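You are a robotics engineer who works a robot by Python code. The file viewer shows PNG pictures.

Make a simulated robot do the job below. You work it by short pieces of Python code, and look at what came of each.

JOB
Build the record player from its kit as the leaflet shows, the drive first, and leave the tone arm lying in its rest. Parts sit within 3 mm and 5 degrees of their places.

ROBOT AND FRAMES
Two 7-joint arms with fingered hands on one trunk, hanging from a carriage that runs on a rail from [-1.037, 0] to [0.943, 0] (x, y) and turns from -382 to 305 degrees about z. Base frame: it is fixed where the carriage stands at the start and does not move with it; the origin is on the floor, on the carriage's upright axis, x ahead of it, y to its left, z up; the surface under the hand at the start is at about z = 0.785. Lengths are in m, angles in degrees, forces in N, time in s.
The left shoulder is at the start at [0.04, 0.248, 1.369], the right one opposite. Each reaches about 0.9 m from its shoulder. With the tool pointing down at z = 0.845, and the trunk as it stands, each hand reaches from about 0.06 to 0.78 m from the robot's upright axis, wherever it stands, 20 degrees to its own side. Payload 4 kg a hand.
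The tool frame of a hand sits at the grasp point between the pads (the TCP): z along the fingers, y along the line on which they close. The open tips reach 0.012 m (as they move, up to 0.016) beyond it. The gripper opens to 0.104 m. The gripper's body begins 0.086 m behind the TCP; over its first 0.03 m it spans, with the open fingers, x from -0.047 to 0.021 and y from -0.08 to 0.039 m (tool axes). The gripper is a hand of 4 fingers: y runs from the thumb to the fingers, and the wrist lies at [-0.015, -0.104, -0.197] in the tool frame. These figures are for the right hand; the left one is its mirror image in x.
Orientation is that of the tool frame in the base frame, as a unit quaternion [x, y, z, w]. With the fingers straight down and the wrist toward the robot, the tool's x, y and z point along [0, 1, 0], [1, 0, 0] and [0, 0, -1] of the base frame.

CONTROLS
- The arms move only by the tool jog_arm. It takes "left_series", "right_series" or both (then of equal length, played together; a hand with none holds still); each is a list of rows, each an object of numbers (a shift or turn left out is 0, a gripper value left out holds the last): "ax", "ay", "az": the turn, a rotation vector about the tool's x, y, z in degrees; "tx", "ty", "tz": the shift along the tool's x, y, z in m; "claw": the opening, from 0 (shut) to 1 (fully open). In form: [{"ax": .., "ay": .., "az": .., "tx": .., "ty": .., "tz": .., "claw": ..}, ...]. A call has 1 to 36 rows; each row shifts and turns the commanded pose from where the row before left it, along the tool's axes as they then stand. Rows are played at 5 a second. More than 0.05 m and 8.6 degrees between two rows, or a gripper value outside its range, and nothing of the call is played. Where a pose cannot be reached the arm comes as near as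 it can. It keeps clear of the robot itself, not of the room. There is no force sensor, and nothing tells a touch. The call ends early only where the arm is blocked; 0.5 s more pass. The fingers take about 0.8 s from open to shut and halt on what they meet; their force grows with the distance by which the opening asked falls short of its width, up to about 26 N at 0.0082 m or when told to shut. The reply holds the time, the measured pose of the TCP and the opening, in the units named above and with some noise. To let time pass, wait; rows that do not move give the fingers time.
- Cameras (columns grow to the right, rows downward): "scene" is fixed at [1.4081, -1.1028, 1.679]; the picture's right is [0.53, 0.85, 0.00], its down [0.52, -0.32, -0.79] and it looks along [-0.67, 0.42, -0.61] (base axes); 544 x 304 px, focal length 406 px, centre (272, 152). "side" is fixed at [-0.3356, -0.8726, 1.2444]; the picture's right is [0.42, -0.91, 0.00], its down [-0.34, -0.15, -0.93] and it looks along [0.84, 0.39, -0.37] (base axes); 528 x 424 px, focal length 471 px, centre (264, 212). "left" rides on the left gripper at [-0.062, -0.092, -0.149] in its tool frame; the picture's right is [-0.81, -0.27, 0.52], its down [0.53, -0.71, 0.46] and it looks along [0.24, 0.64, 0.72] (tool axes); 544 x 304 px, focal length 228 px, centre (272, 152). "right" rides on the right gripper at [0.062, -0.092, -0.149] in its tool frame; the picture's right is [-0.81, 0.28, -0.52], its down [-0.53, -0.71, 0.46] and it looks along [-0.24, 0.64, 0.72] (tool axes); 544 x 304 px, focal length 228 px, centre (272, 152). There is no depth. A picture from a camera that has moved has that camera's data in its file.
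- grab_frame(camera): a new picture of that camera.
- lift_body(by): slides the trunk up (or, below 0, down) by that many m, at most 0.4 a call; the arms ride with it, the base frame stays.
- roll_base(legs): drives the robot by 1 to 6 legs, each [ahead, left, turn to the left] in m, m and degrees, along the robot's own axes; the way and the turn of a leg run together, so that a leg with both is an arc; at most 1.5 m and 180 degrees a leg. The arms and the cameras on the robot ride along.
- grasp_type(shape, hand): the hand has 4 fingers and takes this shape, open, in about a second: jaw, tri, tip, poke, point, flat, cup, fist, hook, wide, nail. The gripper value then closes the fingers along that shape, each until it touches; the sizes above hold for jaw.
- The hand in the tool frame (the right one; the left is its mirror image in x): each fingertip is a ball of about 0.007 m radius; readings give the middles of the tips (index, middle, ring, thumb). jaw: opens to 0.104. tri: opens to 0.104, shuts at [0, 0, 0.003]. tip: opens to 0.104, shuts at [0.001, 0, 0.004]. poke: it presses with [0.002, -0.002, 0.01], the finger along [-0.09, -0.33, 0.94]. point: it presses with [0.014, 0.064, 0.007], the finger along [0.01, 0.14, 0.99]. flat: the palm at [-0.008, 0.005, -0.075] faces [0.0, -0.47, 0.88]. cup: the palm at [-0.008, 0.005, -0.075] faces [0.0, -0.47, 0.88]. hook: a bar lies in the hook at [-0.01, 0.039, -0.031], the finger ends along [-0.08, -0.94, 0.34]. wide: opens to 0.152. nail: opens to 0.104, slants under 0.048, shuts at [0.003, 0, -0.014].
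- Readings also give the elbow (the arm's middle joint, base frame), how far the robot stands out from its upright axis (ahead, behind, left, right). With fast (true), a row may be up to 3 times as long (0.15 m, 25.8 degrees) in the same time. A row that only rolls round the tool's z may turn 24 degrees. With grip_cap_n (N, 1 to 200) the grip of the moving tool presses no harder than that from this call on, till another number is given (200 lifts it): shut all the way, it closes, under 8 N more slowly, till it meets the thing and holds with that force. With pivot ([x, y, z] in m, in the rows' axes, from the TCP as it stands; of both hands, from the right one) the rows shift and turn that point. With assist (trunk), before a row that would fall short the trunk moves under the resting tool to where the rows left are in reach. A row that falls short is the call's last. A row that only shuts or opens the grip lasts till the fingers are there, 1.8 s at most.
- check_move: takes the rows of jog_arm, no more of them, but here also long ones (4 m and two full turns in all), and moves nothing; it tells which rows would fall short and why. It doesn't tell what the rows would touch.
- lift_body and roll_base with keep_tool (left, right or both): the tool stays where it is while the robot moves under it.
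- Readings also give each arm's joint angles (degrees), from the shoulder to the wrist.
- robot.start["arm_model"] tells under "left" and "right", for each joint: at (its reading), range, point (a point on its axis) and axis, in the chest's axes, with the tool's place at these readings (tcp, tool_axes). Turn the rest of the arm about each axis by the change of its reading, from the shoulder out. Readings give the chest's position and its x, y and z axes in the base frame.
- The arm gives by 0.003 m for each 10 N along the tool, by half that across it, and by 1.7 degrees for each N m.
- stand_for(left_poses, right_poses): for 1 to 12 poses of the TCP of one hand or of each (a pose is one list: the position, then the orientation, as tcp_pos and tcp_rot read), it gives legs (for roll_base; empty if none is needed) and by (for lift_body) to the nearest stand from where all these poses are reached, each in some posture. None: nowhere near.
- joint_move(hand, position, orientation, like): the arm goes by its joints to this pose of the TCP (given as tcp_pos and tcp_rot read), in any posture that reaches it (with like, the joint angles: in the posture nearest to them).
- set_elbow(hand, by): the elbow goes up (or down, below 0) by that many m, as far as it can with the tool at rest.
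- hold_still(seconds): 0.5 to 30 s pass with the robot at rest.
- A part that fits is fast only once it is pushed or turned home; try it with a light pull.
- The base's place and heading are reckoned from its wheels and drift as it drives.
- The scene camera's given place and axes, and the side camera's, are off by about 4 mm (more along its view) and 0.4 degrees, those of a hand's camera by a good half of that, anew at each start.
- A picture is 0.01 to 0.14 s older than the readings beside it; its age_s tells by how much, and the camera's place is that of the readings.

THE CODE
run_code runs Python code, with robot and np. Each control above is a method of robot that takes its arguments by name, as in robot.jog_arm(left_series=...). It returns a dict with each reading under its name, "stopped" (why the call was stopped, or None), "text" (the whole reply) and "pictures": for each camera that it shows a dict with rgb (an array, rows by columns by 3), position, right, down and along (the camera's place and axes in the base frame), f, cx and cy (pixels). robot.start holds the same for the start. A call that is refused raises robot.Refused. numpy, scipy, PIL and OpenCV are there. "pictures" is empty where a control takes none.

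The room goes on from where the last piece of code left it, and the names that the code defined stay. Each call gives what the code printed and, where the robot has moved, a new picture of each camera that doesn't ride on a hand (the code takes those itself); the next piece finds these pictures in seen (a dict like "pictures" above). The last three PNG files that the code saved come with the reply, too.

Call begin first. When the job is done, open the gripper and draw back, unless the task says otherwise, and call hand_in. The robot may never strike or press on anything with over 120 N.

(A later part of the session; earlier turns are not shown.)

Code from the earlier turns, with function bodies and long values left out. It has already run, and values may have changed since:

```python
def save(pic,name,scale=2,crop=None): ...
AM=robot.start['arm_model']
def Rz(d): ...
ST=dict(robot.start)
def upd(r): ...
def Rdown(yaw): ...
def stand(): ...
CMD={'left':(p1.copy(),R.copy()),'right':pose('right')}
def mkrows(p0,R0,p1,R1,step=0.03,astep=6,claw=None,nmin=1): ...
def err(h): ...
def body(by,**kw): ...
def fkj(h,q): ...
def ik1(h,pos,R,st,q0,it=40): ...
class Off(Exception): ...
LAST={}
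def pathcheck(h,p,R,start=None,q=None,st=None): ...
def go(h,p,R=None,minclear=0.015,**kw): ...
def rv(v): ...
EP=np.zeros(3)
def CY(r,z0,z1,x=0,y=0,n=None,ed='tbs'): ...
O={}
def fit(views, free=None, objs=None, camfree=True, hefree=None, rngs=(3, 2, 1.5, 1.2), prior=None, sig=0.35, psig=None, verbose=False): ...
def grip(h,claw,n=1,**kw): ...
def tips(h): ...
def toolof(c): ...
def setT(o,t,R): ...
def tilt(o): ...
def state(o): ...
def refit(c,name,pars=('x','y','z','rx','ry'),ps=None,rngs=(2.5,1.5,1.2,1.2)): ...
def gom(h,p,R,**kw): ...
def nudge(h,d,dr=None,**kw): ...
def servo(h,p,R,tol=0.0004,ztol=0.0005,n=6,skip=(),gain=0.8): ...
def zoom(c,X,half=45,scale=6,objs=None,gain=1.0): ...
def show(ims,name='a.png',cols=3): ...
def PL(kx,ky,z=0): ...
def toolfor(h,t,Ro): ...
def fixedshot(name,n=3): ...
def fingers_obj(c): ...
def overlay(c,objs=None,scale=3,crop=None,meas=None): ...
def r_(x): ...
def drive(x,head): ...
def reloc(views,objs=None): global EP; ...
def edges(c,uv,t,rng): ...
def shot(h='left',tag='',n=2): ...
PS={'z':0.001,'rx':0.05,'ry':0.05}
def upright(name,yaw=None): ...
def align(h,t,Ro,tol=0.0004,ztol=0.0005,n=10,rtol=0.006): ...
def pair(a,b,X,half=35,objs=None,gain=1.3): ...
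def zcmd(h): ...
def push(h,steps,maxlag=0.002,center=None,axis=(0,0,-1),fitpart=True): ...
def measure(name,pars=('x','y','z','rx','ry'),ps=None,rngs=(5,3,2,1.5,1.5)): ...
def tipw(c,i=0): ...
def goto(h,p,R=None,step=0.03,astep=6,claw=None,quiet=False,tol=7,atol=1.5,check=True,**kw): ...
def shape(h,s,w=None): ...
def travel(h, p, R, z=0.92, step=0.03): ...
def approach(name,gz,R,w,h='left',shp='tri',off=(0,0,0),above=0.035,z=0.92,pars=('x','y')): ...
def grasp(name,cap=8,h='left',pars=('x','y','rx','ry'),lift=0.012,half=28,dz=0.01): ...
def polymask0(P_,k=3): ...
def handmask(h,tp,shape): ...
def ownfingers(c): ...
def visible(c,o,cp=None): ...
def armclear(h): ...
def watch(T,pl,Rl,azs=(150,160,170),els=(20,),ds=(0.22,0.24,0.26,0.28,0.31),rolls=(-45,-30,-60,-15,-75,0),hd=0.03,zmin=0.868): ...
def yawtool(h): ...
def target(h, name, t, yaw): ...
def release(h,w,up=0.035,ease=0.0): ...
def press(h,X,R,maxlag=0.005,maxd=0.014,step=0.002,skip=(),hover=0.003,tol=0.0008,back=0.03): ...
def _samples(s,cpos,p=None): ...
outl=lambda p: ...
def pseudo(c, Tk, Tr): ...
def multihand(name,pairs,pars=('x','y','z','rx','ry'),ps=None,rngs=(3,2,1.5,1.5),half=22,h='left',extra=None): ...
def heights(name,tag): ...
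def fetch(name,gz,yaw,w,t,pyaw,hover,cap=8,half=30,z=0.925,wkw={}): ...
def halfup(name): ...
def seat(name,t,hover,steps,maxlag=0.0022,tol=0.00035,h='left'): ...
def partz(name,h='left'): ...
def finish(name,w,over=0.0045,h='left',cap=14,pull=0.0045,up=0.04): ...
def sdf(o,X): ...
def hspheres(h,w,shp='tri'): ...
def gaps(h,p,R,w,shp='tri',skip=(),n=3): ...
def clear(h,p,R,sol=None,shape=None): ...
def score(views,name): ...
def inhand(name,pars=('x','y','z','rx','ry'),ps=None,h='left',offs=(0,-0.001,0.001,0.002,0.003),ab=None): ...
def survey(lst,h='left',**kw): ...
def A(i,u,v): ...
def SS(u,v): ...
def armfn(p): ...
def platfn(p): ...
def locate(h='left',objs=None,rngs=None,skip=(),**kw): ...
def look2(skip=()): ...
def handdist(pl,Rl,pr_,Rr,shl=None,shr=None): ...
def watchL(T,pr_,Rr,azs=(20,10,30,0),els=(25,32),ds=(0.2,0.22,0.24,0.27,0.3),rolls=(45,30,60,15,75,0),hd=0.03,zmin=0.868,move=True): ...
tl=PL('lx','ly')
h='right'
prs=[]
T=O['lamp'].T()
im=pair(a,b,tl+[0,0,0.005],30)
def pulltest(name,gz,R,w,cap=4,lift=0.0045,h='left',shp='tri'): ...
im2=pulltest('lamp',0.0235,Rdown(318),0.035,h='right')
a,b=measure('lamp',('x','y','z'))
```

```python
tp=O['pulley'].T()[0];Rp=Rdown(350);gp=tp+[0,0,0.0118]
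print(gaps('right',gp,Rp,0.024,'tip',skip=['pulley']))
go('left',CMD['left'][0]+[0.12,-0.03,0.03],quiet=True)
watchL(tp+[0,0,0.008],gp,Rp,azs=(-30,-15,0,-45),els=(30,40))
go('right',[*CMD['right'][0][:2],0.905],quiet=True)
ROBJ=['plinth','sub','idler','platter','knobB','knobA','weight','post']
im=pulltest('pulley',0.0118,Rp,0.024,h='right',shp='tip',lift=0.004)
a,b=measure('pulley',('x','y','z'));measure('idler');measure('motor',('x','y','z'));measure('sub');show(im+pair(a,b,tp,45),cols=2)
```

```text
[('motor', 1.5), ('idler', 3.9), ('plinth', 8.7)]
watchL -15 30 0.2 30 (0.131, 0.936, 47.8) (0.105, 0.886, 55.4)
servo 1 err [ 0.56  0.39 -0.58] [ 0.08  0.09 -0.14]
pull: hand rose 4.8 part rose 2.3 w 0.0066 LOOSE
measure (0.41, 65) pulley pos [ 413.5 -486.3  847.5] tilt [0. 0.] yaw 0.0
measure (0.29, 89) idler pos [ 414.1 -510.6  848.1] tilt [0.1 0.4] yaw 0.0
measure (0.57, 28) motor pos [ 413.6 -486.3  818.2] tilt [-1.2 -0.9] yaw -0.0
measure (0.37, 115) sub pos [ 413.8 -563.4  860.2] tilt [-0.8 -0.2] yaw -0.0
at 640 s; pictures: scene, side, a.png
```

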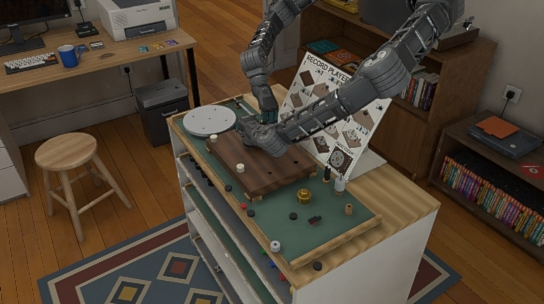

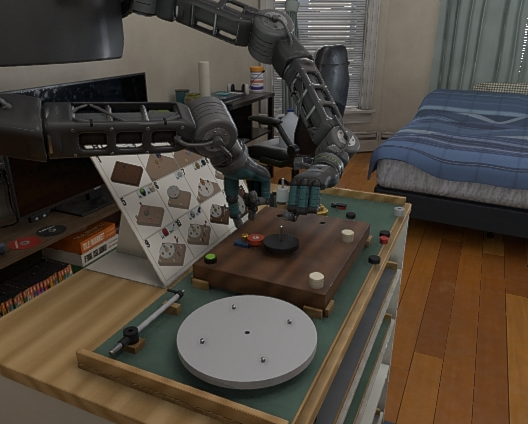

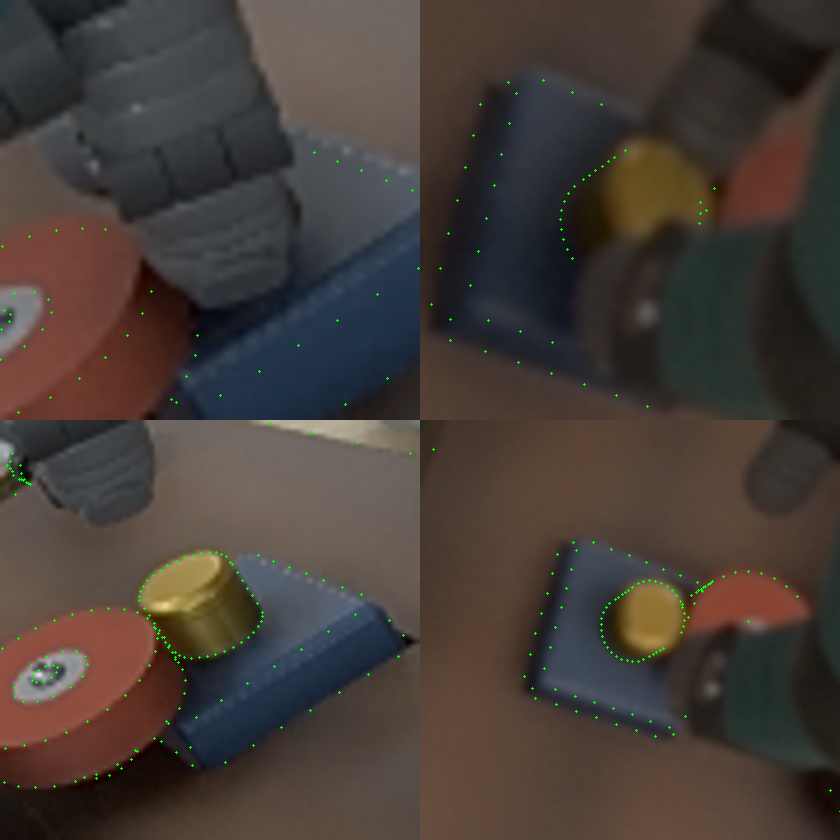

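```python
shape(h,'poke');grip(h,0)
press(h,tp+[0,0,0.011],Rp,skip=['pulley','motor'],maxlag=0.009,maxd=0.016)
a,b=measure('pulley',('x','y','z'));ref=pair(a,b,tp,45,[])
g=tp+[0,0,0.0118];shape(h,'tip',0.024);travel(h,g+[0,0,0.012],Rp,z=g[2]+0.025);nudge(h,[0,0,-0.012],step=0.005);servo(h,g,Rp,tol=0.0007,ztol=0.0007,n=4)
grip(h,0,grip_cap_n=4);Tm=O['motor'].T();z0=partz('motor',h)
nudge(h,[0,0,0.003],step=0.001,check=False);z1=partz('motor',h);print('hand',z1[0]-z0[0],'motor',z1[1]-z0[1])
show([zoom(z0[2],tp,45,4.67,[],1.3),zoom(z1[2],tp,45,4.67,[],1.3)])
nudge(h,[0,0,-0.003],step=0.001,check=False);release(h,0.024);setT(O['motor'],*Tm)
```

```text
servo 3 err [ 0.31 -0.36 -0.35] [ 0.18  0.06 -0.1 ]
press cmd:tip-above-top 2:0.1 4:-0.5 6:-2.1 8:-4.0 10:-5.2 12:-5.9 14:-6.0 16:-6.7 18:-6.3 20:-7.0 lag 9.7
measure (0.36, 66) pulley pos [ 414.  -486.8  847.5] tilt [0. 0.] yaw 0.0
servo 4 err [-0.62 -0.12 -0.26] [ 0.02  0.06 -0.09]
hand 2.497868738170496 motor 0.6472470914354744
at 668 s; pictures: scene, side, a.png
```

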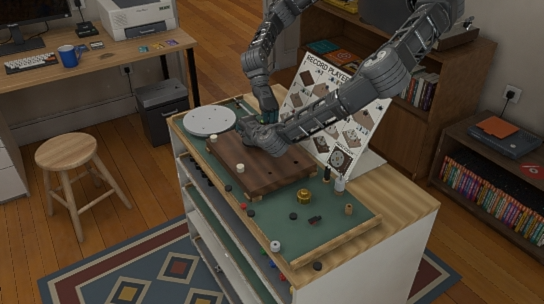

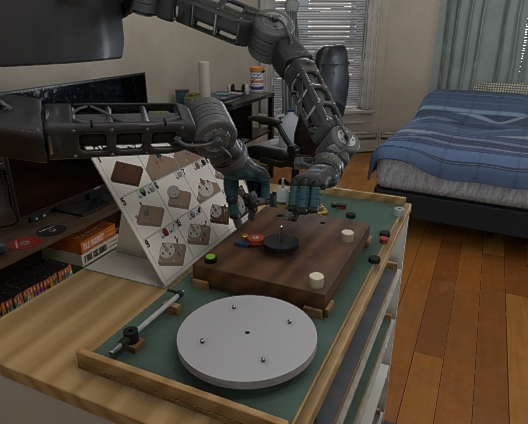

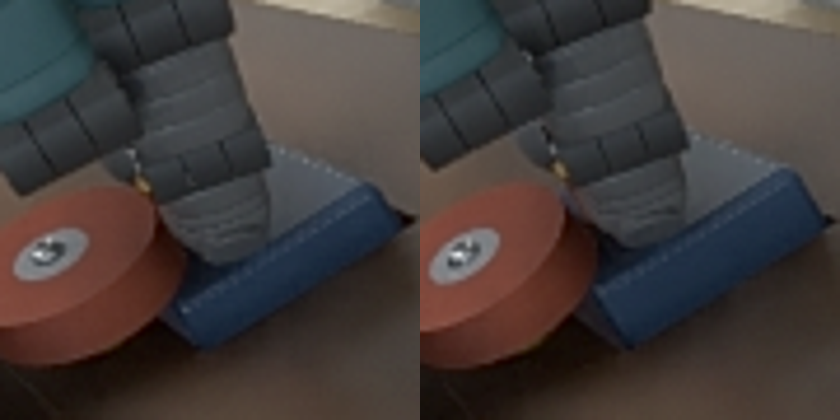

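```python
a,b=measure('motor',('x','y','z'));measure('pulley',('x','y','z'));measure('idler')
def ikup(h,pos,R,st,q0,lift=0.0,it=40):
    o=ik1(h,pos,R,st,q0,it=it)
    if o is None or lift==0: return o
    q=o[1].astype(float);Rc=Rz(st[1]);c=np.array([st[0],0,st[2]]);z0=o[2][2];rg=np.array(AM[h]['range'])
    for k in range(60):
        a_,b_,J,pts=fkj(h,q);n=np.linalg.svd(J)[2][-1];dz=(fkj(h,q+n)[3][3]-pts[3])[2]
        if pts[3][2]+st[2]>z0+lift or abs(dz)<2e-4: break
        q2=q+np.sign(dz)*n*2
        if np.min(np.minimum(q2-rg[:,0],rg[:,1]-q2))<12: break
        q=q2
    return ik1(h,pos,R,st,q,it=6)
def platpose(cen,tilt=10,out=0.0,w=0.066,dz=-0.008):
    yb=w/2+0.007;xr=np.sqrt(0.107**2-yb**2)+out;res={}
    for hh,s in(('left',1),('right',-1)):
        R=rv([0,np.radians(tilt)*s,0])@Rdown(270);res[hh]=(np.array(cen)+[s*xr,0,dz]-R@[0,0,0.0035],R)
    return res
c0=O['platter'].T()[0];c1=np.array([0.4138,-0.5633,0.8722])
q0={'left':[45,35,-70,90,20,-55,60],'right':[45,35,-70,90,20,-55,60]}
for tl_ in(10,):
  for cen in(c0,c1):
    pp=platpose(cen,tl_,0.005);print([gaps(k,*pp[k],0.066,'tip',skip=['platter']) for k in pp],handdist(*pp['left'],*pp['right'],'tip','tip'))
  for st in[stand(),(0.40,-95,1.36),(0.36,-95,1.38),(0.40,-90,1.38),(0.33,-100,1.38)]:
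    print(np.round(st,2))
    for cen in(c0,c0+[0,0,0.085],(c0+c1)/2+[0,0,0.06],c1+[0,0,0.04],c1):
        pp=platpose(cen,tl_);row=[]
        for k in pp:
            for lift in(0,0.08):
                o=ikup(k,*pp[k],st,q0[k],lift);row.append(o and (o[0],clear(k,*pp[k],o,'tip')[0],round(float(o[2][2]),2)))
        print('   ',row)
```

```text
measure (0.6, 27) motor pos [ 414.3 -486.1  817.8] tilt [-1.2 -0.9] yaw -0.0
measure (0.38, 64) pulley pos [ 414.2 -486.   847.4] tilt [0. 0.] yaw 0.0
measure (0.29, 90) idler pos [ 413.9 -510.4  848. ] tilt [ 0.2 -0.1] yaw 0.0
[[('knobB', 4.1), ('plinth', 5.5), ('sub', 64.1)], [('riml', 2.8), ('blk1', 98.3), ('arm', 101.1)]] 0.07933078911750949
[[('plinth', 17.3), ('knobA', 42.2), ('sub', 69.3)], [('plinth', 17.0), ('knobB', 44.1), ('lamp', 44.4)]] 0.07933078911750951
[   0.45 -100.14    1.32]
    [(20.9, 0.027, 1.11), (19.7, 0.115, 1.2), (56.3, 0.197, 1.14), (35.3, 0.226, 1.22)]
    [(26.6, 0.06, 1.14), (27.7, 0.145, 1.22), (65.5, 0.23, 1.17), (44.8, 0.258, 1.25)]
    [(44.7, 0.038, 1.1), (51.0, 0.123, 1.19), (58.4, 0.162, 1.14), (51.2, 0.188, 1.22)]
    [(37.1, 0.072, 1.12), (37.1, 0.123, 1.21), (50.9, 0.086, 1.12), (52.5, 0.12, 1.2)]
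    [(41.8, 0.052, 1.1), (41.8, 0.105, 1.18), (48.9, 0.071, 1.1), (52.4, 0.103, 1.18)]
[  0.4  -95.     1.36]
    [(18.8, 0.03, 1.15), (15.6, 0.116, 1.22), (59.7, 0.231, 1.16), (34.5, 0.236, 1.24)]
    [(26.0, 0.053, 1.16), (27.0, 0.145, 1.24), (67.3, 0.26, 1.19), (44.9, 0.268, 1.27)]
    [(45.8, 0.016, 1.13), (50.1, 0.109, 1.21), (57.3, 0.18, 1.16), (50.9, 0.199, 1.25)]
    [(44.0, 0.05, 1.15), (44.0, 0.114, 1.24), (48.8, 0.101, 1.13), (52.6, 0.132, 1.21)]
    [(49.6, 0.028, 1.14), (49.6, 0.096, 1.22), (46.5, 0.085, 1.12), (50.1, 0.117, 1.2)]
[  0.36 -95.     1.38]
    [(24.1, 0.03, 1.15), (22.2, 0.121, 1.23), (55.8, 0.236, 1.17), (34.8, 0.236, 1.25)]
    [(31.2, 0.048, 1.16), (33.2, 0.145, 1.24), (63.8, 0.268, 1.2), (45.2, 0.268, 1.28)]
    [(50.4, 0.02, 1.15), (53.6, 0.118, 1.23), (55.0, 0.187, 1.17), (50.5, 0.199, 1.25)]
    [(45.5, 0.053, 1.18), (45.5, 0.118, 1.26), (42.4, 0.105, 1.14), (45.7, 0.137, 1.22)]
    [(51.5, 0.029, 1.16), (47.6, 0.101, 1.25), (40.1, 0.09, 1.13), (42.9, 0.121, 1.21)]
[  0.4  -90.     1.38]
    [(2.3, 0.057, 1.2), (2.3, 0.057, 1.2), (61.7, 0.236, 1.19), (31.0, 0.236, 1.27)]
    [(17.6, 0.067, 1.19), (16.1, 0.15, 1.27), (64.8, 0.268, 1.22), (41.3, 0.268, 1.3)]
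    [(38.8, 0.018, 1.15), (41.9, 0.115, 1.23), (55.1, 0.188, 1.19), (49.8, 0.199, 1.27)]
    [(51.3, 0.039, 1.16), (51.3, 0.105, 1.24), (52.7, 0.108, 1.15), (52.7, 0.138, 1.23)]
    [(54.8, 0.017, 1.14), (51.4, 0.088, 1.22), (51.2, 0.092, 1.14), (50.8, 0.123, 1.22)]
[   0.33 -100.      1.38]
    [(35.6, 0.017, 1.13), (37.8, 0.122, 1.21), (45.8, 0.236, 1.16), (31.8, 0.236, 1.24)]
    [(41.8, 0.042, 1.15), (45.9, 0.142, 1.23), (53.7, 0.268, 1.19), (47.1, 0.268, 1.27)]
    [(50.0, 0.035, 1.16), (50.0, 0.132, 1.24), (44.8, 0.184, 1.16), (47.8, 0.199, 1.24)]
    [(41.0, 0.073, 1.21), (41.0, 0.132, 1.29), (32.6, 0.104, 1.15), (34.4, 0.136, 1.23)]
    [(47.0, 0.048, 1.19), (43.9, 0.114, 1.27), (30.3, 0.089, 1.14), (31.3, 0.12, 1.22)]
at 668 s; pictures: none, as the robot has not moved
```

```python
def platpose(cen,out=0.0,w=0.066,dz=-0.008,tilts=(4,10)):
    yb=w/2+0.007;xr=np.sqrt(0.107**2-yb**2)+out;res={}
    for hh,s,tl_ in(('left',1,tilts[0]),('right',-1,tilts[1])):
        R=rv([0,np.radians(tl_)*s,0])@Rdown(270);res[hh]=(np.array(cen)+[s*xr,0,dz]-R@[0,0,0.0035],R)
    return res
pp=platpose(c0,0.006);print([gaps(k,*pp[k],0.066,'tip',skip=['platter']) for k in pp],handdist(*pp['left'],*pp['right'],'tip','tip'))
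go('right',[*CMD['right'][0][:2],0.93],quiet=True)
go('right',[0.2,-0.52,0.94],Rdown(310),quiet=True);gom('right',pp['right'][0]+[0,0,0.09],pp['right'][1]);shape('right','tip',0.066)
print(ST['left_joint angles'],CMD['left'][0])
go('left',CMD['left'][0]+[0.03,-0.02,0.05],quiet=True);shape('left','tip',0.066)
print(pathcheck('left',np.array([0.48,-0.64,0.95]),Rdown(240)))
go('left',[0.48,-0.64,0.95],Rdown(240));print(ST['left_joint angles'],ST['left_elbow'],armclear('left'))
```

```text
[[('knobB', 5.6), ('plinth', 8.8), ('sub', 72.7)], [('riml', 2.1), ('blk1', 98.6), ('arm', 101.3)]] 0.06477743864078755
right at [ 0.0659 -0.6151  0.9146] err mm/deg [ 2.  -1.8 -0.4] [0.2 0.  0.3] w 0.0235
[71.4, 30.3, -115.8, 59.3, 14.0, 45.2, 50.5] [ 0.4193 -0.5965  0.8866]
(0.178, 0.909, 5.3, array([  86.,   38., -111.,   90.,   56.,  -39.,   52.]))
left at [ 0.4808 -0.6372  0.9499] err mm/deg [ 0.8  2.8 -0.1] [ 0.1 -0.1 -0.3] w 0.0674
[108.6, 22.7, -146.4, 89.9, 56.8, -18.9, 79.4] [0.7426, -0.3935, 1.3917] 0.221
at 680 s; pictures: scene, side
```

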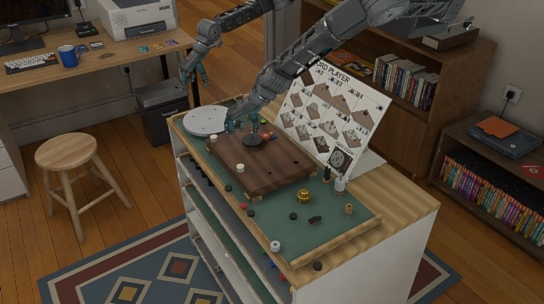

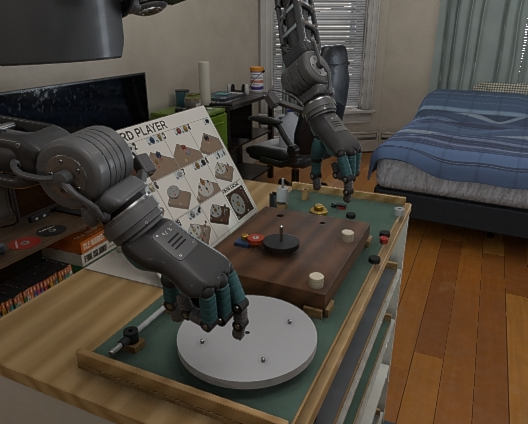

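```python
def elbow(h,by):
    r=upd(robot.set_elbow(hand=h,by=float(by)));print(h,ST[h+'_joint angles'],ST[h+'_elbow'],armclear(h),err(h))
elbow('left',-0.13)
p,R=pp['left'];gom('left',[0.38,-0.62,0.94],R,step=0.02);print(ST['left_joint angles'],ST['left_elbow'],armclear('left'))
gom('left',p+[0,0,0.09],R,step=0.02);print(ST['left_joint angles'],ST['left_elbow'],armclear('left'),ST['right_joint angles'])
ROBJ=['plinth','sub','platter','knobB','knobA','lamp','arm','blk2']
a,b=look2();print(a['fit'],b['fit'])
save(np.hstack([overlay(a,None,2,(200,0,544,304)),overlay(b,None,2,(0,0,344,304))]),'a.png',1)
```

```text
left [79.4, 40.1, -101.2, 90.1, 53.3, -43.3, 48.1] [0.8239, -0.3757, 1.2608] 0.171 (array([-1. ,  0.6,  0.9]), array([-0.1, -0.2, -0. ]))
left at [ 0.3792 -0.6192  0.9396] err mm/deg [ 0.5  1.2 -0.4] [ 0.  -0.1  0.1] w 0.0674
[72.9, 21.8, -94.9, 83.3, 37.4, -67.2, 87.5] [0.7272, -0.3943, 1.2234] 0.137
left at [ 0.2764 -0.6128  0.9165] err mm/deg [1.1 0.6 1.5] [-0.  -0.1 -0.1] w 0.0674
[70.3, 2.9, -95.3, 63.0, 36.8, -65.4, 87.5] [0.6223, -0.3804, 1.2023] 0.125 [49.3, 41.6, -57.2, 70.7, 62.4, -45.4, 14.5]
{'plinth': (0.18, 12), 'knobA': (0.32, 9), 'knobB': (0.16, 11), 'sub': (0.32, 30), 'platter': (0.16, 121)} {'plinth': (0.67, 8), 'platter': (0.3, 74), 'knobB': (0.43, 20)}
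at 685 s; pictures: scene, side, a.png
```

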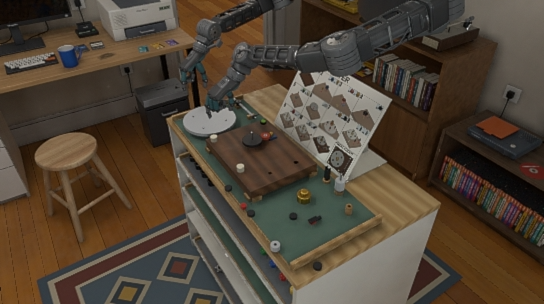

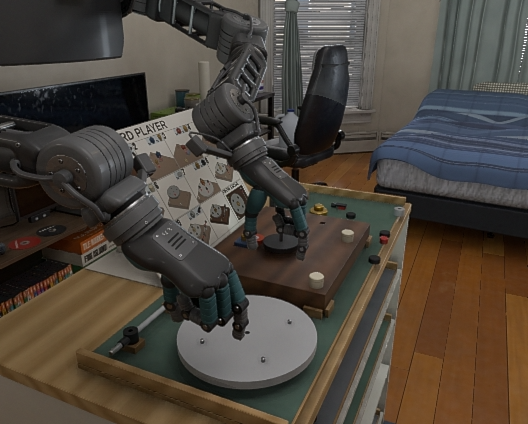

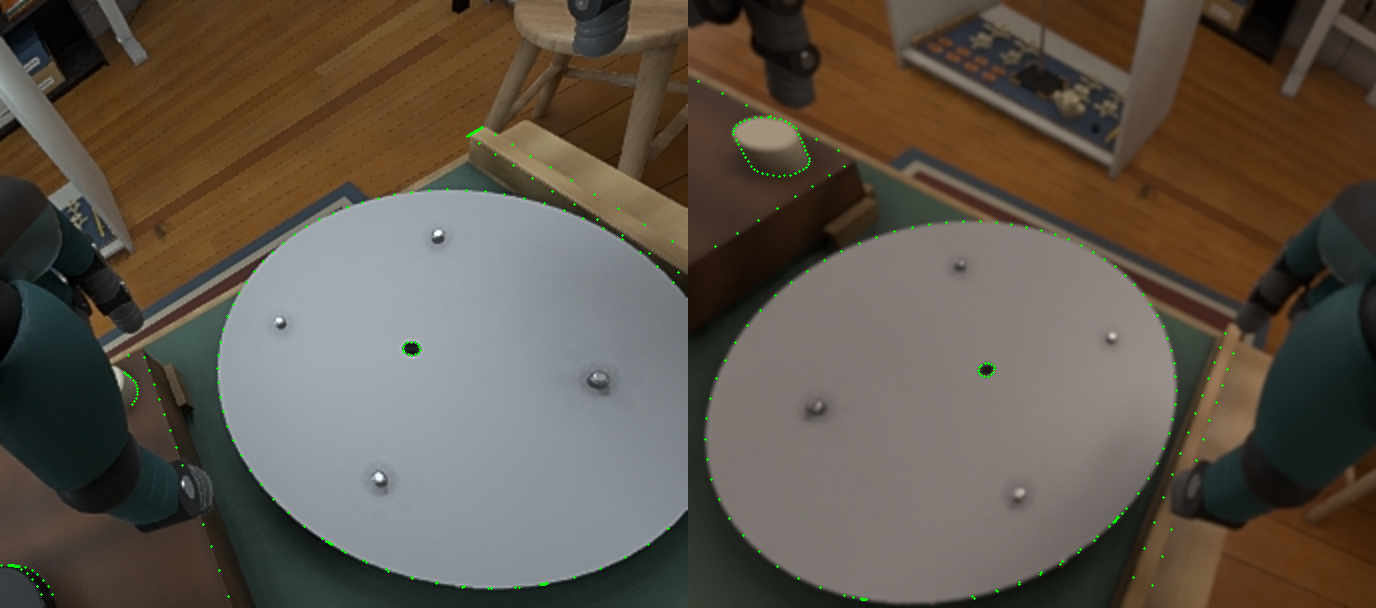

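```python
def nudge2(dl,dr,step=0.01,**kw):
    E=Rz(np.degrees(EP[2]));D={'left':E.T@np.array(dl,float),'right':E.T@np.array(dr,float)};n=int(max(1,np.ceil(max(np.linalg.norm(v) for v in D.values())/step)))
    rows={k:mkrows(*CMD[k],CMD[k][0]+D[k],CMD[k][1],1,6,nmin=n) for k in D};assert n<=36
    t=robot.check_move(left_series=rows['left'],right_series=rows['right'])['text']
    if not t.startswith('every row is in reach'): raise Off(t)
    r=upd(robot.jog_arm(left_series=rows['left'],right_series=rows['right'],**kw));LAST['r']=r
    for k in D: CMD[k]=(CMD[k][0]+D[k],CMD[k][1])
    extra=[l for l in r['text'].split('\n') if not l.startswith(('left_','right_','chest','trunk','stands','robot x','clock','left joints allow','right joints allow'))]
    if extra: print('NOTE',extra)
    if r['stopped']: raise Off(r['stopped'])
O['riml'].p['x']=0.049
pp=platpose(c0,0.005)
def servo2(pp,dz,tol=0.0006,n=5):
    for i in range(n+1):
        a,b=look2();e={k:pp[k][0]+[0,0,dz]-toolof(c)[0] for k,c in(('left',a),('right',b))}
        if max(np.linalg.norm(v) for v in e.values())<tol or i==n: break
        nudge2(*[e[k]*(0 if np.linalg.norm(e[k])<tol else 1 if np.linalg.norm(e[k])>0.0015 else 0.7) for k in('left','right')],step=0.007)
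    print('servo2',i,[np.round(v*1000,1) for v in e.values()]);return a,b
servo2(pp,0.03,0.0012);a,b=servo2(pp,0.0,0.0008)
def tipinfo(a,b,cen=None):
    cen=O['platter'].T()[0] if cen is None else cen;out=[]
    for c in(a,b):
        for i in(0,3):
            d=tipw(c,i)-cen;out.append('r%.1f z%.1f'%(np.hypot(*d[:2])*1000,d[2]*1000))
    return ' | '.join(out)
print(tipinfo(a,b),armclear('left'),tips('left')[[0,3]],tips('right')[[0,3]])
save(np.hstack([overlay(a,None,2,(200,0,544,304)),overlay(b,None,2,(0,0,344,304))]),'a.png',1)
```

```text
servo2 3 [array([ 0.2, -0.9, -0.4]), array([-0.7, -0. ,  0.4])]
servo2 4 [array([ 0.2,  0.3, -0.6]), array([-0.6,  0.3,  0.4])]
r111.0 z-7.4 | r111.7 z-6.4 | r110.9 z-8.9 | r112.0 z-7.8 0.078 [[-0.0004  0.0394  0.0036]
 [-0.0002 -0.0413  0.0026]] [[-0.0001  0.0397  0.0039]
 [ 0.0002 -0.0422  0.0031]]
at 691 s; pictures: scene, side, a.png
```

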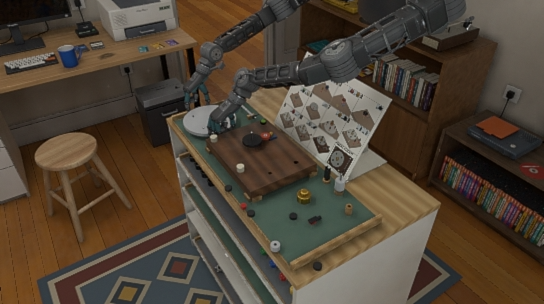

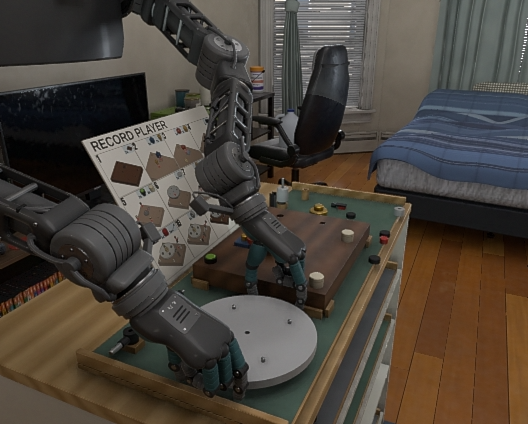

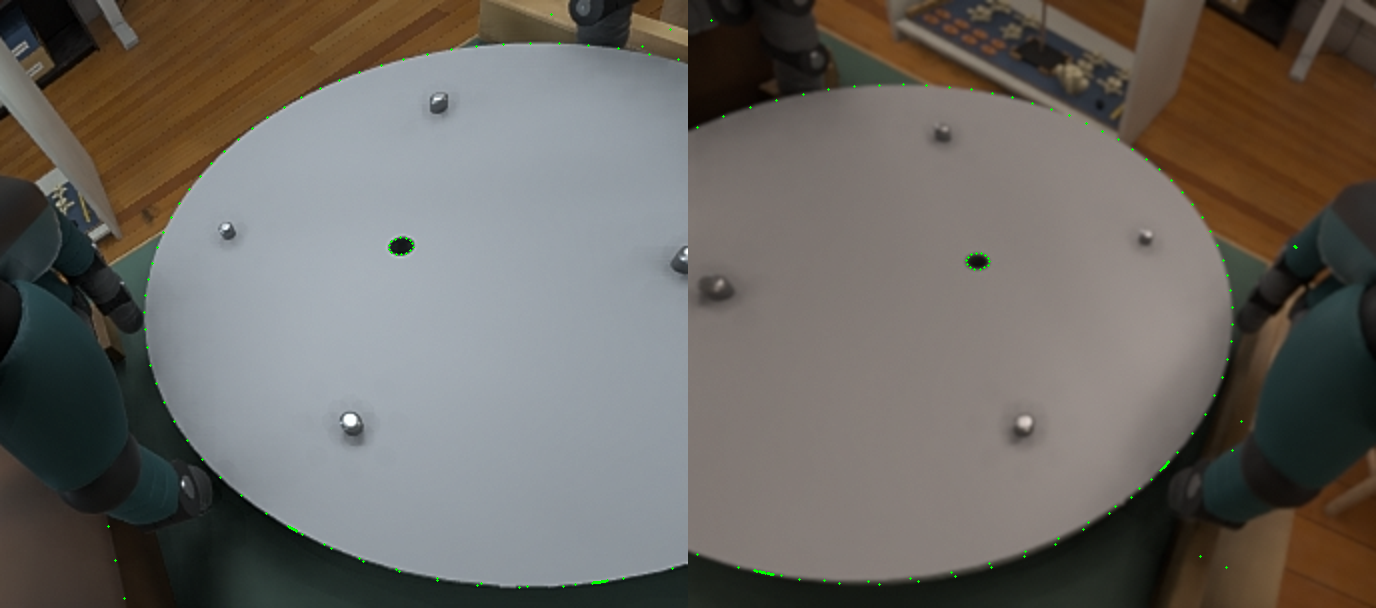

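```python
def lookP(free=('x','y','z','rx','ry'),ps=None,rngs=(4,2.5,1.5,1.5),guess=None):
    a=shot('left');b=shot('right')
    if guess is not None: setT(O['platter'],guess,O['platter'].T()[1])
    else: setT(O['platter'],*O['platter'].T())
    fingers_obj(a);fingers_obj(b)
    s={'x':.005,'y':.005,'z':.005,'rx':.03,'ry':.03};s.update(ps or {})
    r=fit([a,b],{'platter':list(free)},objs=[k for k in ROBJ],rngs=rngs,psig=s);LAST['fitP']=r
    return a,b
def rep(tag,a,b):
    t=O['platter'].T()[0];print(tag,np.round(t*1000,1),tilt('platter'),'hands',np.round((toolof(a)[0]-t)*1000,1),np.round((toolof(b)[0]-t)*1000,1),'\n     ',tipinfo(a,b),'tipx',np.round(np.r_[a['tips'][[0,3],0],b['tips'][[0,3],0]]*1000,1),'w',a['w'],b['w'])
tot=0
for d in(0.004,0.002,0.002,0.002):
    nudge2([-d,0,0],[d,0,0],step=0.001);tot+=d;a,b=lookP(('x','y'));rep('in %.0f'%(tot*1000),a,b)
```

```text
in 4 [ 171.  -613.3  829.5] [0.1 0. ] hands [100.1  -0.5  -5. ] [-101.3    0.6   -4.4] 
      r107.1 z-8.6 | r107.7 z-7.6 | r107.9 z-8.4 | r109.6 z-7.2 tipx [-0.4 -0.2 -0.1  0.2] w 0.0674 0.0693
in 6 [ 171.1 -613.4  829.5] [0.1 0. ] hands [98.5 -0.6 -4.4] [-99.   -0.7  -4.4] 
      r105.7 z-8.0 | r107.5 z-7.6 | r106.1 z-8.4 | r107.0 z-7.3 tipx [-0.4  1.2 -0.1  0.2] w 0.0675 0.0693
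in 8 [ 171.3 -613.2  829.5] [0.1 0. ] hands [98.  -0.7 -4. ] [-97.6  -0.6  -5. ] 
      r104.4 z-8.3 | r106.4 z-7.0 | r102.9 z-8.7 | r105.9 z-8.2 tipx [-0.6  1.7  0.5 -1.2] w 0.0622 0.0621
in 10 [ 171.1 -613.2  829.5] [0.1 0. ] hands [96.5 -1.5 -4.3] [-96.2  -0.5  -4.8] 
      r105.4 z-7.8 | r106.9 z-7.4 | r104.3 z-9.1 | r104.9 z-8.7 tipx [ 1.1  3.4 -1.6 -2.1] w 0.0651 0.0639
at 696 s; pictures: scene, side
```

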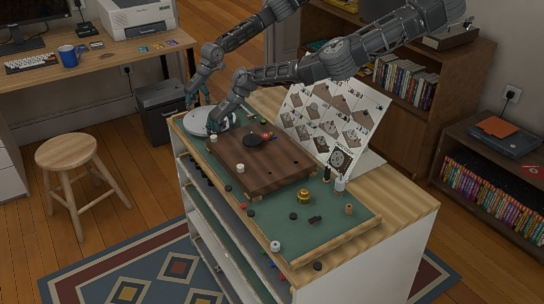

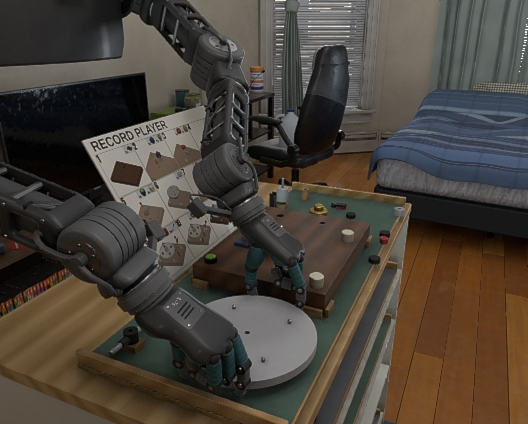

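```python
nudge2([-0.001,0,0],[0.001,0,0]);a,b=lookP();rep('in 11',a,b)
body(0.005);a,b=lookP(guess=O['platter'].T()[0]+[0,0,0.003]);rep('up 5',a,b)
upd(robot.hold_still(seconds=2));a,b=lookP();rep('wait',a,b)
save(np.hstack([overlay(a,None,2,(200,0,544,304)),overlay(b,None,2,(0,0,344,304))]),'a.png',1)
```

```text
in 11 [ 171.  -613.   829.7] [0.  0.1] hands [96.2 -2.5 -4.5] [-96.   -0.3  -4.9] 
      r105.5 z-8.0 | r106.2 z-7.5 | r104.1 z-9.3 | r104.9 z-8.8 tipx [ 1.1  3.4 -1.6 -2.1] w 0.0636 0.064
up 5 [ 171.2 -613.1  829.4] [-0.1  0.1] hands [96.2 -2.6 -0.3] [-95.2  -0.1  -0. ] 
      r105.6 z-3.8 | r106.2 z-3.5 | r104.1 z-3.4 | r104.5 z-3.3 tipx [ 1.1  3.4 -1.6 -1.4] w 0.0644 0.0661
wait [ 171.3 -613.1  829.4] [-0.1  0.1] hands [96.2 -2.6 -0.3] [-95.3  -0.1   0. ] 
      r105.6 z-3.8 | r106.2 z-3.5 | r104.2 z-3.3 | r104.6 z-3.3 tipx [ 1.1  3.4 -1.6 -1.4] w 0.0644 0.0661
at 699 s; pictures: scene, side, a.png
```

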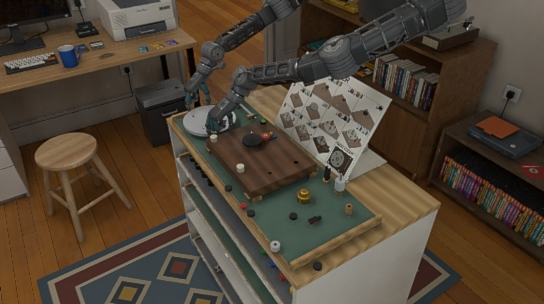

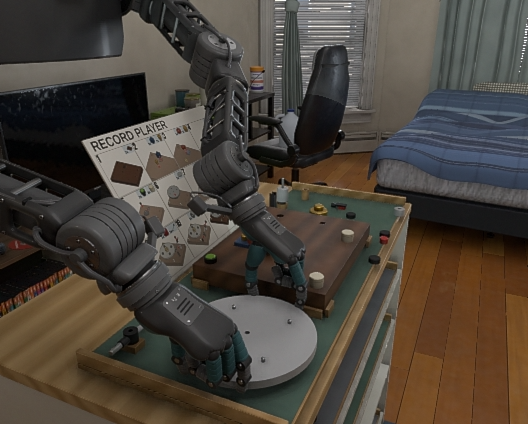

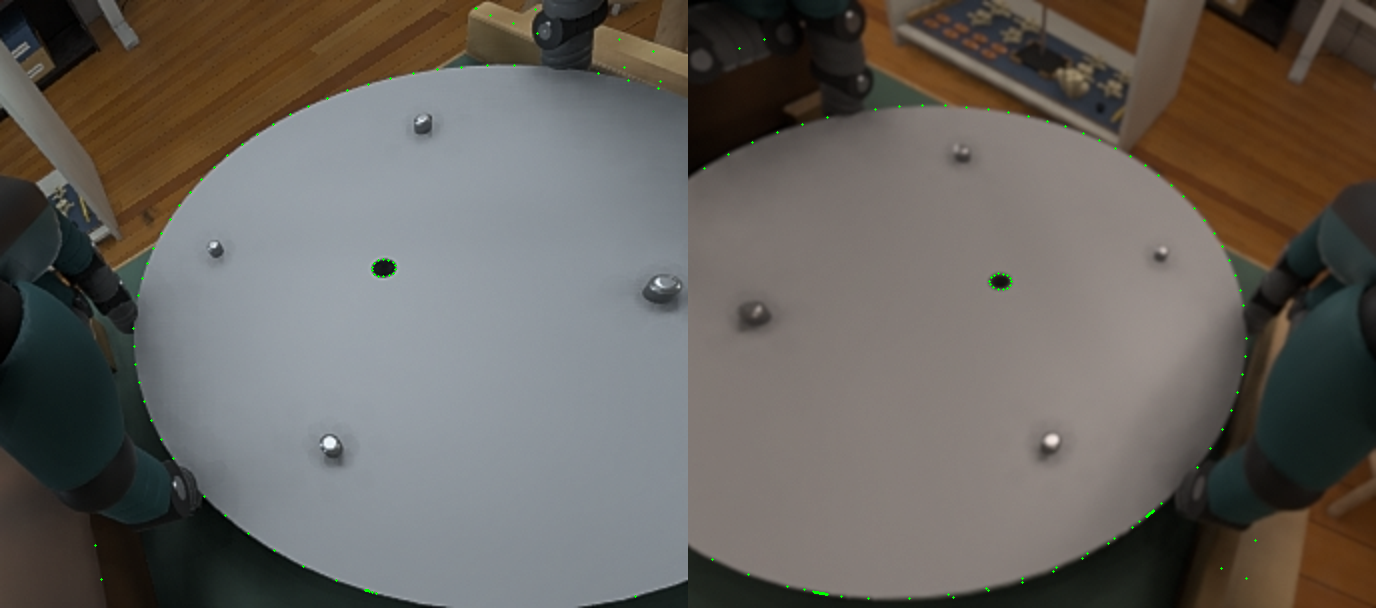

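```python
for d in(-0.002,-0.002,-0.002,-0.002,0.002,0.002,0.002):
    body(d);a,b=lookP(('x','y'));rep('body %+.0f chest %.1f'%(d*1000,ST['chest position'][2]*1000),a,b)
s1=fixedshot('side')
show([zoom(s1,toolof(b)[0],45,5,[],1.4),zoom(s1,toolof(a)[0],45,5,[],1.4),zoom(a,tipw(b,0),30,7.5,[],1.4)])
```

```text
body -2 chest 1322.3 [ 171.2 -613.2  829.4] [-0.1  0.1] hands [96.  -2.9 -0.7] [-95.3  -0.7  -0.9] 
      r105.5 z-4.2 | r105.9 z-3.9 | r104.4 z-4.2 | r104.4 z-4.3 tipx [ 1.1  3.4 -1.6 -1.4] w 0.0643 0.066
body -2 chest 1318.9 [ 171.1 -613.   829.4] [-0.1  0.1] hands [95.9 -3.7 -2.6] [-94.9  -2.   -3.1] 
      r105.7 z-6.1 | r105.8 z-6.6 | r102.6 z-7.1 | r104.9 z-7.0 tipx [ 1.1  3.7 -0.1 -3. ] w 0.064 0.0643
body -2 chest 1319.0 [ 171.2 -612.9  829.4] [-0.1  0.1] hands [95.8 -4.  -3.9] [-94.9  -2.2  -3.8] 
      r105.7 z-7.4 | r105.7 z-7.9 | r102.8 z-7.7 | r104.9 z-8.2 tipx [ 1.1  3.7 -0.1 -3.8] w 0.0638 0.0639
body -2 chest 1315.4 [ 171.1 -612.7  829.4] [-0.1  0.1] hands [96.  -3.9 -6. ] [-95.3  -2.8  -6.3] 
      r104.8 z-9.9 | r105.9 z-10.0 | r103.7 z-9.4 | r105.0 z-10.7 tipx [-0.1  3.7 -1.  -3.8] w 0.0638 0.0625
body +2 chest 1315.3 [ 171.4 -613.4  829.4] [-0.1  0.1] hands [96.1 -3.4 -5.5] [-95.1  -1.4  -5.7] 
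      r104.7 z-9.3 | r106.7 z-9.8 | r104.0 z-8.6 | r104.5 z-9.7 tipx [-0.1  4.8 -1.3 -2.7] w 0.0639 0.062
body +2 chest 1315.4 [ 171.1 -613.   829.4] [-0.1  0.1] hands [96.1 -2.9 -4.6] [-95.4  -0.3  -4.2] 
      r104.5 z-8.5 | r105.8 z-8.2 | r103.5 z-7.9 | r104.6 z-7.4 tipx [-0.1  3.2 -1.5 -2.8] w 0.064 0.0606
body +2 chest 1318.8 [ 171.2 -613.   829.4] [-0.1  0.1] hands [96.2 -3.  -2.5] [-95.6  -0.4  -3.2] 
      r104.6 z-6.4 | r105.7 z-6.1 | r103.3 z-6.9 | r104.0 z-6.2 tipx [-0.1  3.2 -0.4 -1.4] w 0.0638 0.0622
at 705 s; pictures: scene, side, a.png
```

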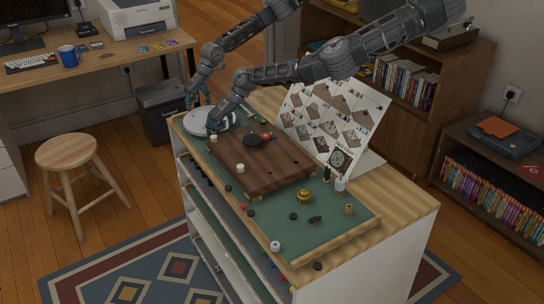

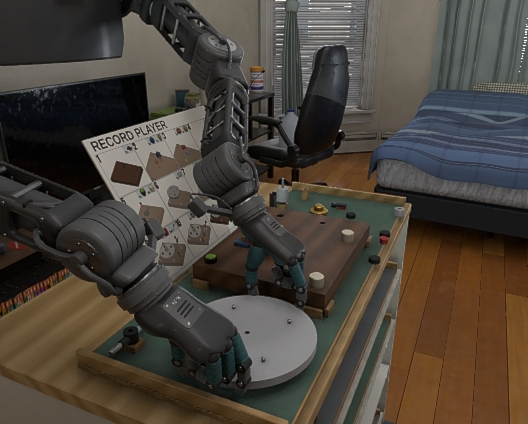

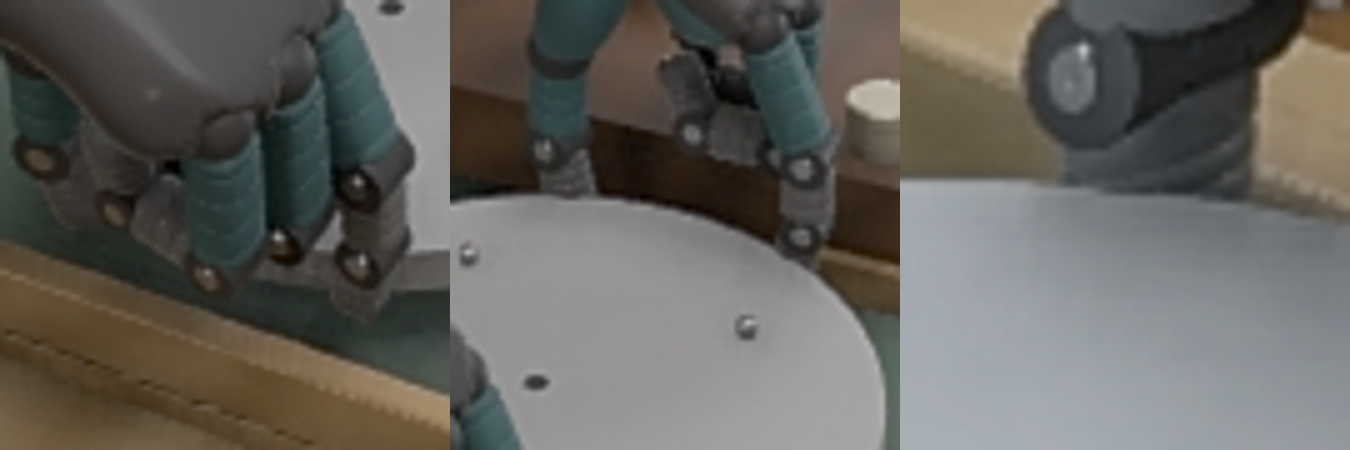

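```python
nudge2([0.004,0.002,0],[-0.004,0,0],step=0.002);body(-0.005);a,b=lookP(('x','y'));rep('low',a,b)
for d in(0.004,0.002,0.002):
    nudge2([-d,0,0],[d,0,0],step=0.001);a,b=lookP(('x','y'));rep('in',a,b)
print(CMD['left'][0]-c0,CMD['right'][0]-c0)
for d in(0.003,0.003):
    body(d);a,b=lookP();rep('up',a,b)
```

```text
low [ 171.1 -612.8  829.4] [-0.1  0.1] hands [98.1 -0.5 -4.8] [-96.8  -1.1  -6. ] 
      r105.4 z-8.7 | r106.8 z-8.1 | r104.4 z-9.5 | r105.9 z-8.9 tipx [-0.1  1.5 -0.3 -1.9] w 0.0629 0.063
in [ 171.  -612.7  829.4] [-0.1  0.1] hands [96.1 -0.7 -5.7] [-94.8  -2.2  -5.2] 
      r105.0 z-8.7 | r106.4 z-8.5 | r104.0 z-9.6 | r105.3 z-8.7 tipx [ 1.   3.  -1.4 -3.3] w 0.0624 0.068
in [ 171.4 -613.6  829.4] [-0.1  0.1] hands [95.  -1.1 -6.1] [-94.8  -1.2  -5.7] 
      r105.2 z-8.8 | r105.8 z-8.1 | r104.2 z-10.3 | r104.4 z-8.8 tipx [ 1.8  3.7 -2.4 -2.9] w 0.0624 0.0609
in [ 171.2 -612.5  829.4] [-0.1  0.1] hands [94.  -1.9 -6.1] [-94.   -0.6  -5.6] 
      r104.5 z-8.8 | r105.7 z-7.9 | r103.7 z-9.0 | r104.9 z-7.6 tipx [ 1.8  4.6 -2.2 -3.8] w 0.0625 0.0615
[ 0.0873 -0.0001 -0.0057] [-0.0927 -0.0003 -0.0074]
up [ 171.7 -613.2  828.9] [-0.  0.] hands [94.  -0.9 -5. ] [-93.5   0.7  -4.5] 
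      r104.2 z-7.8 | r105.9 z-6.8 | r101.9 z-9.0 | r104.9 z-6.3 tipx [ 1.8  4.6 -1.2 -3.8] w 0.0628 0.0631
up [ 171.5 -612.2  829.5] [-0.   0.1] hands [93.8 -1.4 -1.9] [-92.8  -0.4  -1.6] 
      r104.2 z-4.7 | r105.7 z-3.7 | r102.9 z-6.0 | r105.2 z-4.8 tipx [ 1.8  4.6 -2.7 -4.5] w 0.0633 0.0694
at 711 s; pictures: scene, side
```

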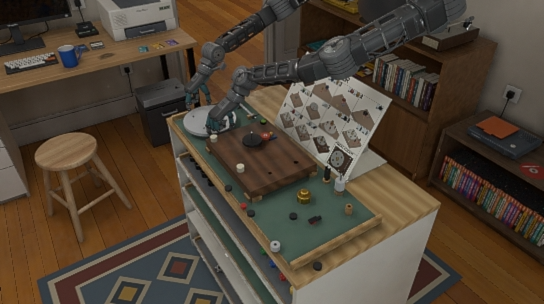

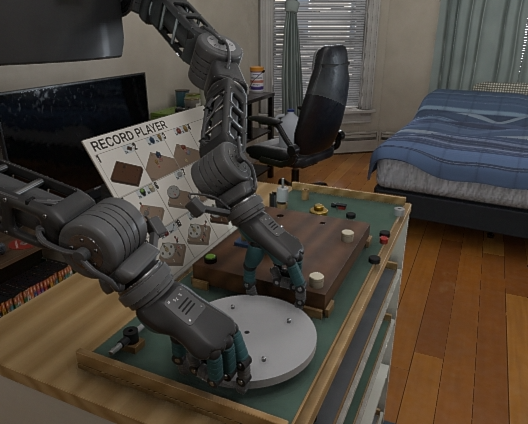

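```python
nudge2([0.016,0,0],[-0.016,0,0],step=0.003);nudge2([0,0,0.09],[0,0,0.09],step=0.012)
a,b=lookP(('x','y'));print(state('platter'));c0=np.r_[O['platter'].T()[0][:2],0.8295];setT(O['platter'],c0,np.eye(3))
def Tpose(cen,hh,phi=12,beta=20,w=0.062,r=0.103,dz=-0.020):
    az=phi+(0 if hh=='left' else 180);out=np.array([np.cos(np.radians(az)),np.sin(np.radians(az)),0])
    R=Rdown(az+180);R=R@rv([np.radians(beta),0,0])
    if R[2,1]<0: R=Rdown(az+180)@rv([-np.radians(beta),0,0])
    th=np.array([0,-(w/2+0.007),0.003]);return np.array(cen)+out*r+[0,0,dz]-R@th,R
for st in[stand(),(0.30,-90,1.27),(0.27,-85,1.27),(0.30,-80,1.25),(0.25,-80,1.30)]:
    print(np.round(st,2))
    for cen in(c0,c0+[0,0,0.09],(c0+c1)/2+[0,0,0.06],c1+[0,0,0.04],c1):
        row=[]
        for k in('left','right'):
            p,R=Tpose(cen,k);o=ikup(k,p,R,st,[60,30,-80,70,80,-60,-30],0.04);row.append(o and (o[0],clear(k,p,R,o,'tri')[0],round(float(o[2][2]),2),o[1].astype(int).tolist()))
        print('   ',row)
```

```text
platter pos [ 171.8 -612.8  829.5] tilt [-0.   0.1] yaw -0.1
[   0.45 -100.14    1.32]
    [(13.0, 0.07, 1.15, [59, -1, -96, 30, 151, -27, -90]), None]
    [(33.7, 0.091, 1.16, [59, 11, -80, 56, 105, -28, -51]), None]
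    [(53.6, 0.079, 1.13, [48, 31, -69, 78, 97, -32, -50]), None]
    [(53.6, 0.106, 1.14, [37, 47, -59, 90, 104, -36, -60]), None]
    [(57.3, 0.089, 1.12, [35, 44, -59, 85, 107, -35, -67]), None]
[  0.3  -90.     1.27]
    [(36.9, 0.001, 1.09, [55, 14, -76, 54, 117, -38, -74]), None]
    [(42.7, 0.017, 1.11, [58, 20, -71, 68, 103, -42, -55]), (11.9, 0.254, 1.18, [73, 19, -97, 20, 152, -89, -112])]
    [(58.5, -0.025, 1.1, [49, 36, -61, 80, 105, -48, -61]), (36.0, 0.224, 1.14, [65, 21, -75, 45, 128, -74, -95])]
    [(51.8, 0.003, 1.1, [39, 48, -50, 84, 112, -56, -71]), (36.2, 0.203, 1.14, [65, 13, -78, 50, 126, -63, -86])]
    [(51.7, -0.015, 1.09, [37, 45, -50, 80, 112, -55, -77]), (32.7, 0.185, 1.13, [64, 10, -82, 42, 131, -63, -93])]
[  0.27 -85.     1.27]
    [(32.1, -0.011, 1.1, [57, 9, -78, 47, 121, -42, -80]), None]
    [(38.5, 0.004, 1.11, [59, 16, -72, 63, 107, -45, -61]), (30.9, 0.283, 1.16, [66, 33, -75, 42, 133, -81, -101])]
    [(54.0, -0.034, 1.1, [52, 31, -63, 74, 108, -52, -67]), (41.2, 0.224, 1.13, [60, 28, -68, 55, 123, -70, -89])]
    [(51.0, -0.023, 1.1, [44, 43, -53, 77, 113, -61, -75]), (40.5, 0.206, 1.12, [60, 18, -71, 56, 118, -61, -81])]
    [(50.5, -0.042, 1.09, [43, 40, -53, 72, 114, -60, -81]), (37.9, 0.187, 1.12, [60, 15, -75, 50, 123, -60, -87])]
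[  0.3  -80.     1.25]
    [(20.2, -0.006, 1.11, [63, -3, -90, 37, 136, -42, -84]), (23.2, 0.254, 1.12, [61, 37, -80, 34, 141, -82, -113])]
    [(27.8, 0.006, 1.12, [65, 5, -78, 55, 113, -45, -63]), (32.3, 0.283, 1.14, [59, 46, -64, 53, 129, -83, -97])]
    [(44.7, -0.042, 1.09, [57, 22, -68, 69, 108, -52, -65]), (43.3, 0.224, 1.11, [54, 40, -59, 66, 120, -72, -85])]
    [(52.2, -0.021, 1.09, [52, 35, -59, 75, 112, -61, -72]), (50.6, 0.206, 1.09, [55, 30, -62, 70, 113, -63, -75])]
    [(49.9, -0.033, 1.08, [51, 33, -62, 70, 114, -59, -78]), (48.4, 0.187, 1.08, [54, 28, -65, 64, 116, -61, -80])]
[  0.25 -80.     1.3 ]
    [(12.3, 0.019, 1.14, [61, -5, -98, 24, 152, -48, -99]), (8.4, 0.246, 1.14, [56, 17, -31, 10, 93, -88, -119])]
    [(31.1, 0.024, 1.15, [61, 8, -77, 52, 118, -46, -73]), (34.9, 0.283, 1.17, [58, 39, -67, 48, 129, -78, -100])]
    [(46.3, -0.008, 1.13, [53, 23, -66, 63, 113, -54, -76]), (43.2, 0.224, 1.14, [54, 32, -64, 58, 121, -67, -89])]
    [(47.4, -0.011, 1.13, [50, 35, -59, 65, 117, -63, -84]), (44.2, 0.206, 1.14, [56, 21, -69, 58, 117, -58, -81])]
    [(44.6, -0.023, 1.12, [49, 32, -62, 58, 119, -62, -90]), (41.1, 0.187, 1.13, [56, 18, -72, 51, 121, -57, -88])]
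at 715 s; pictures: scene, side
```

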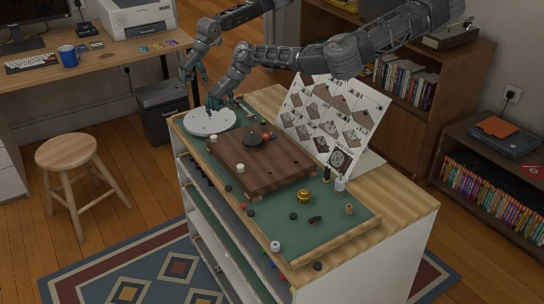

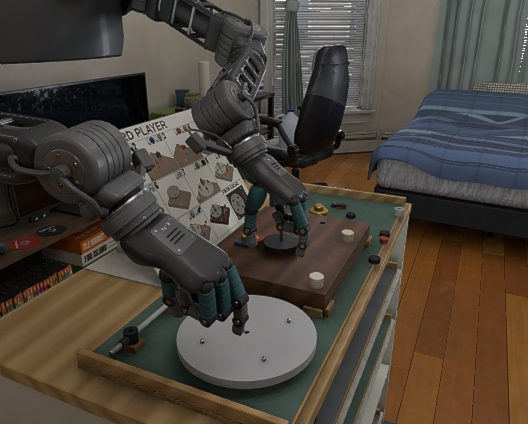

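```python
import inspect, time
a=shot('left');b=shot('right');s=fixedshot('side');sc=fixedshot('scene')
show([np.asarray(a['rgb']),np.asarray(b['rgb'])],'a.png',1)
save(s,'b.png',2);save(sc,'c.png',2)
```

```text
at 715 s; pictures: a.png, b.png, c.png
```

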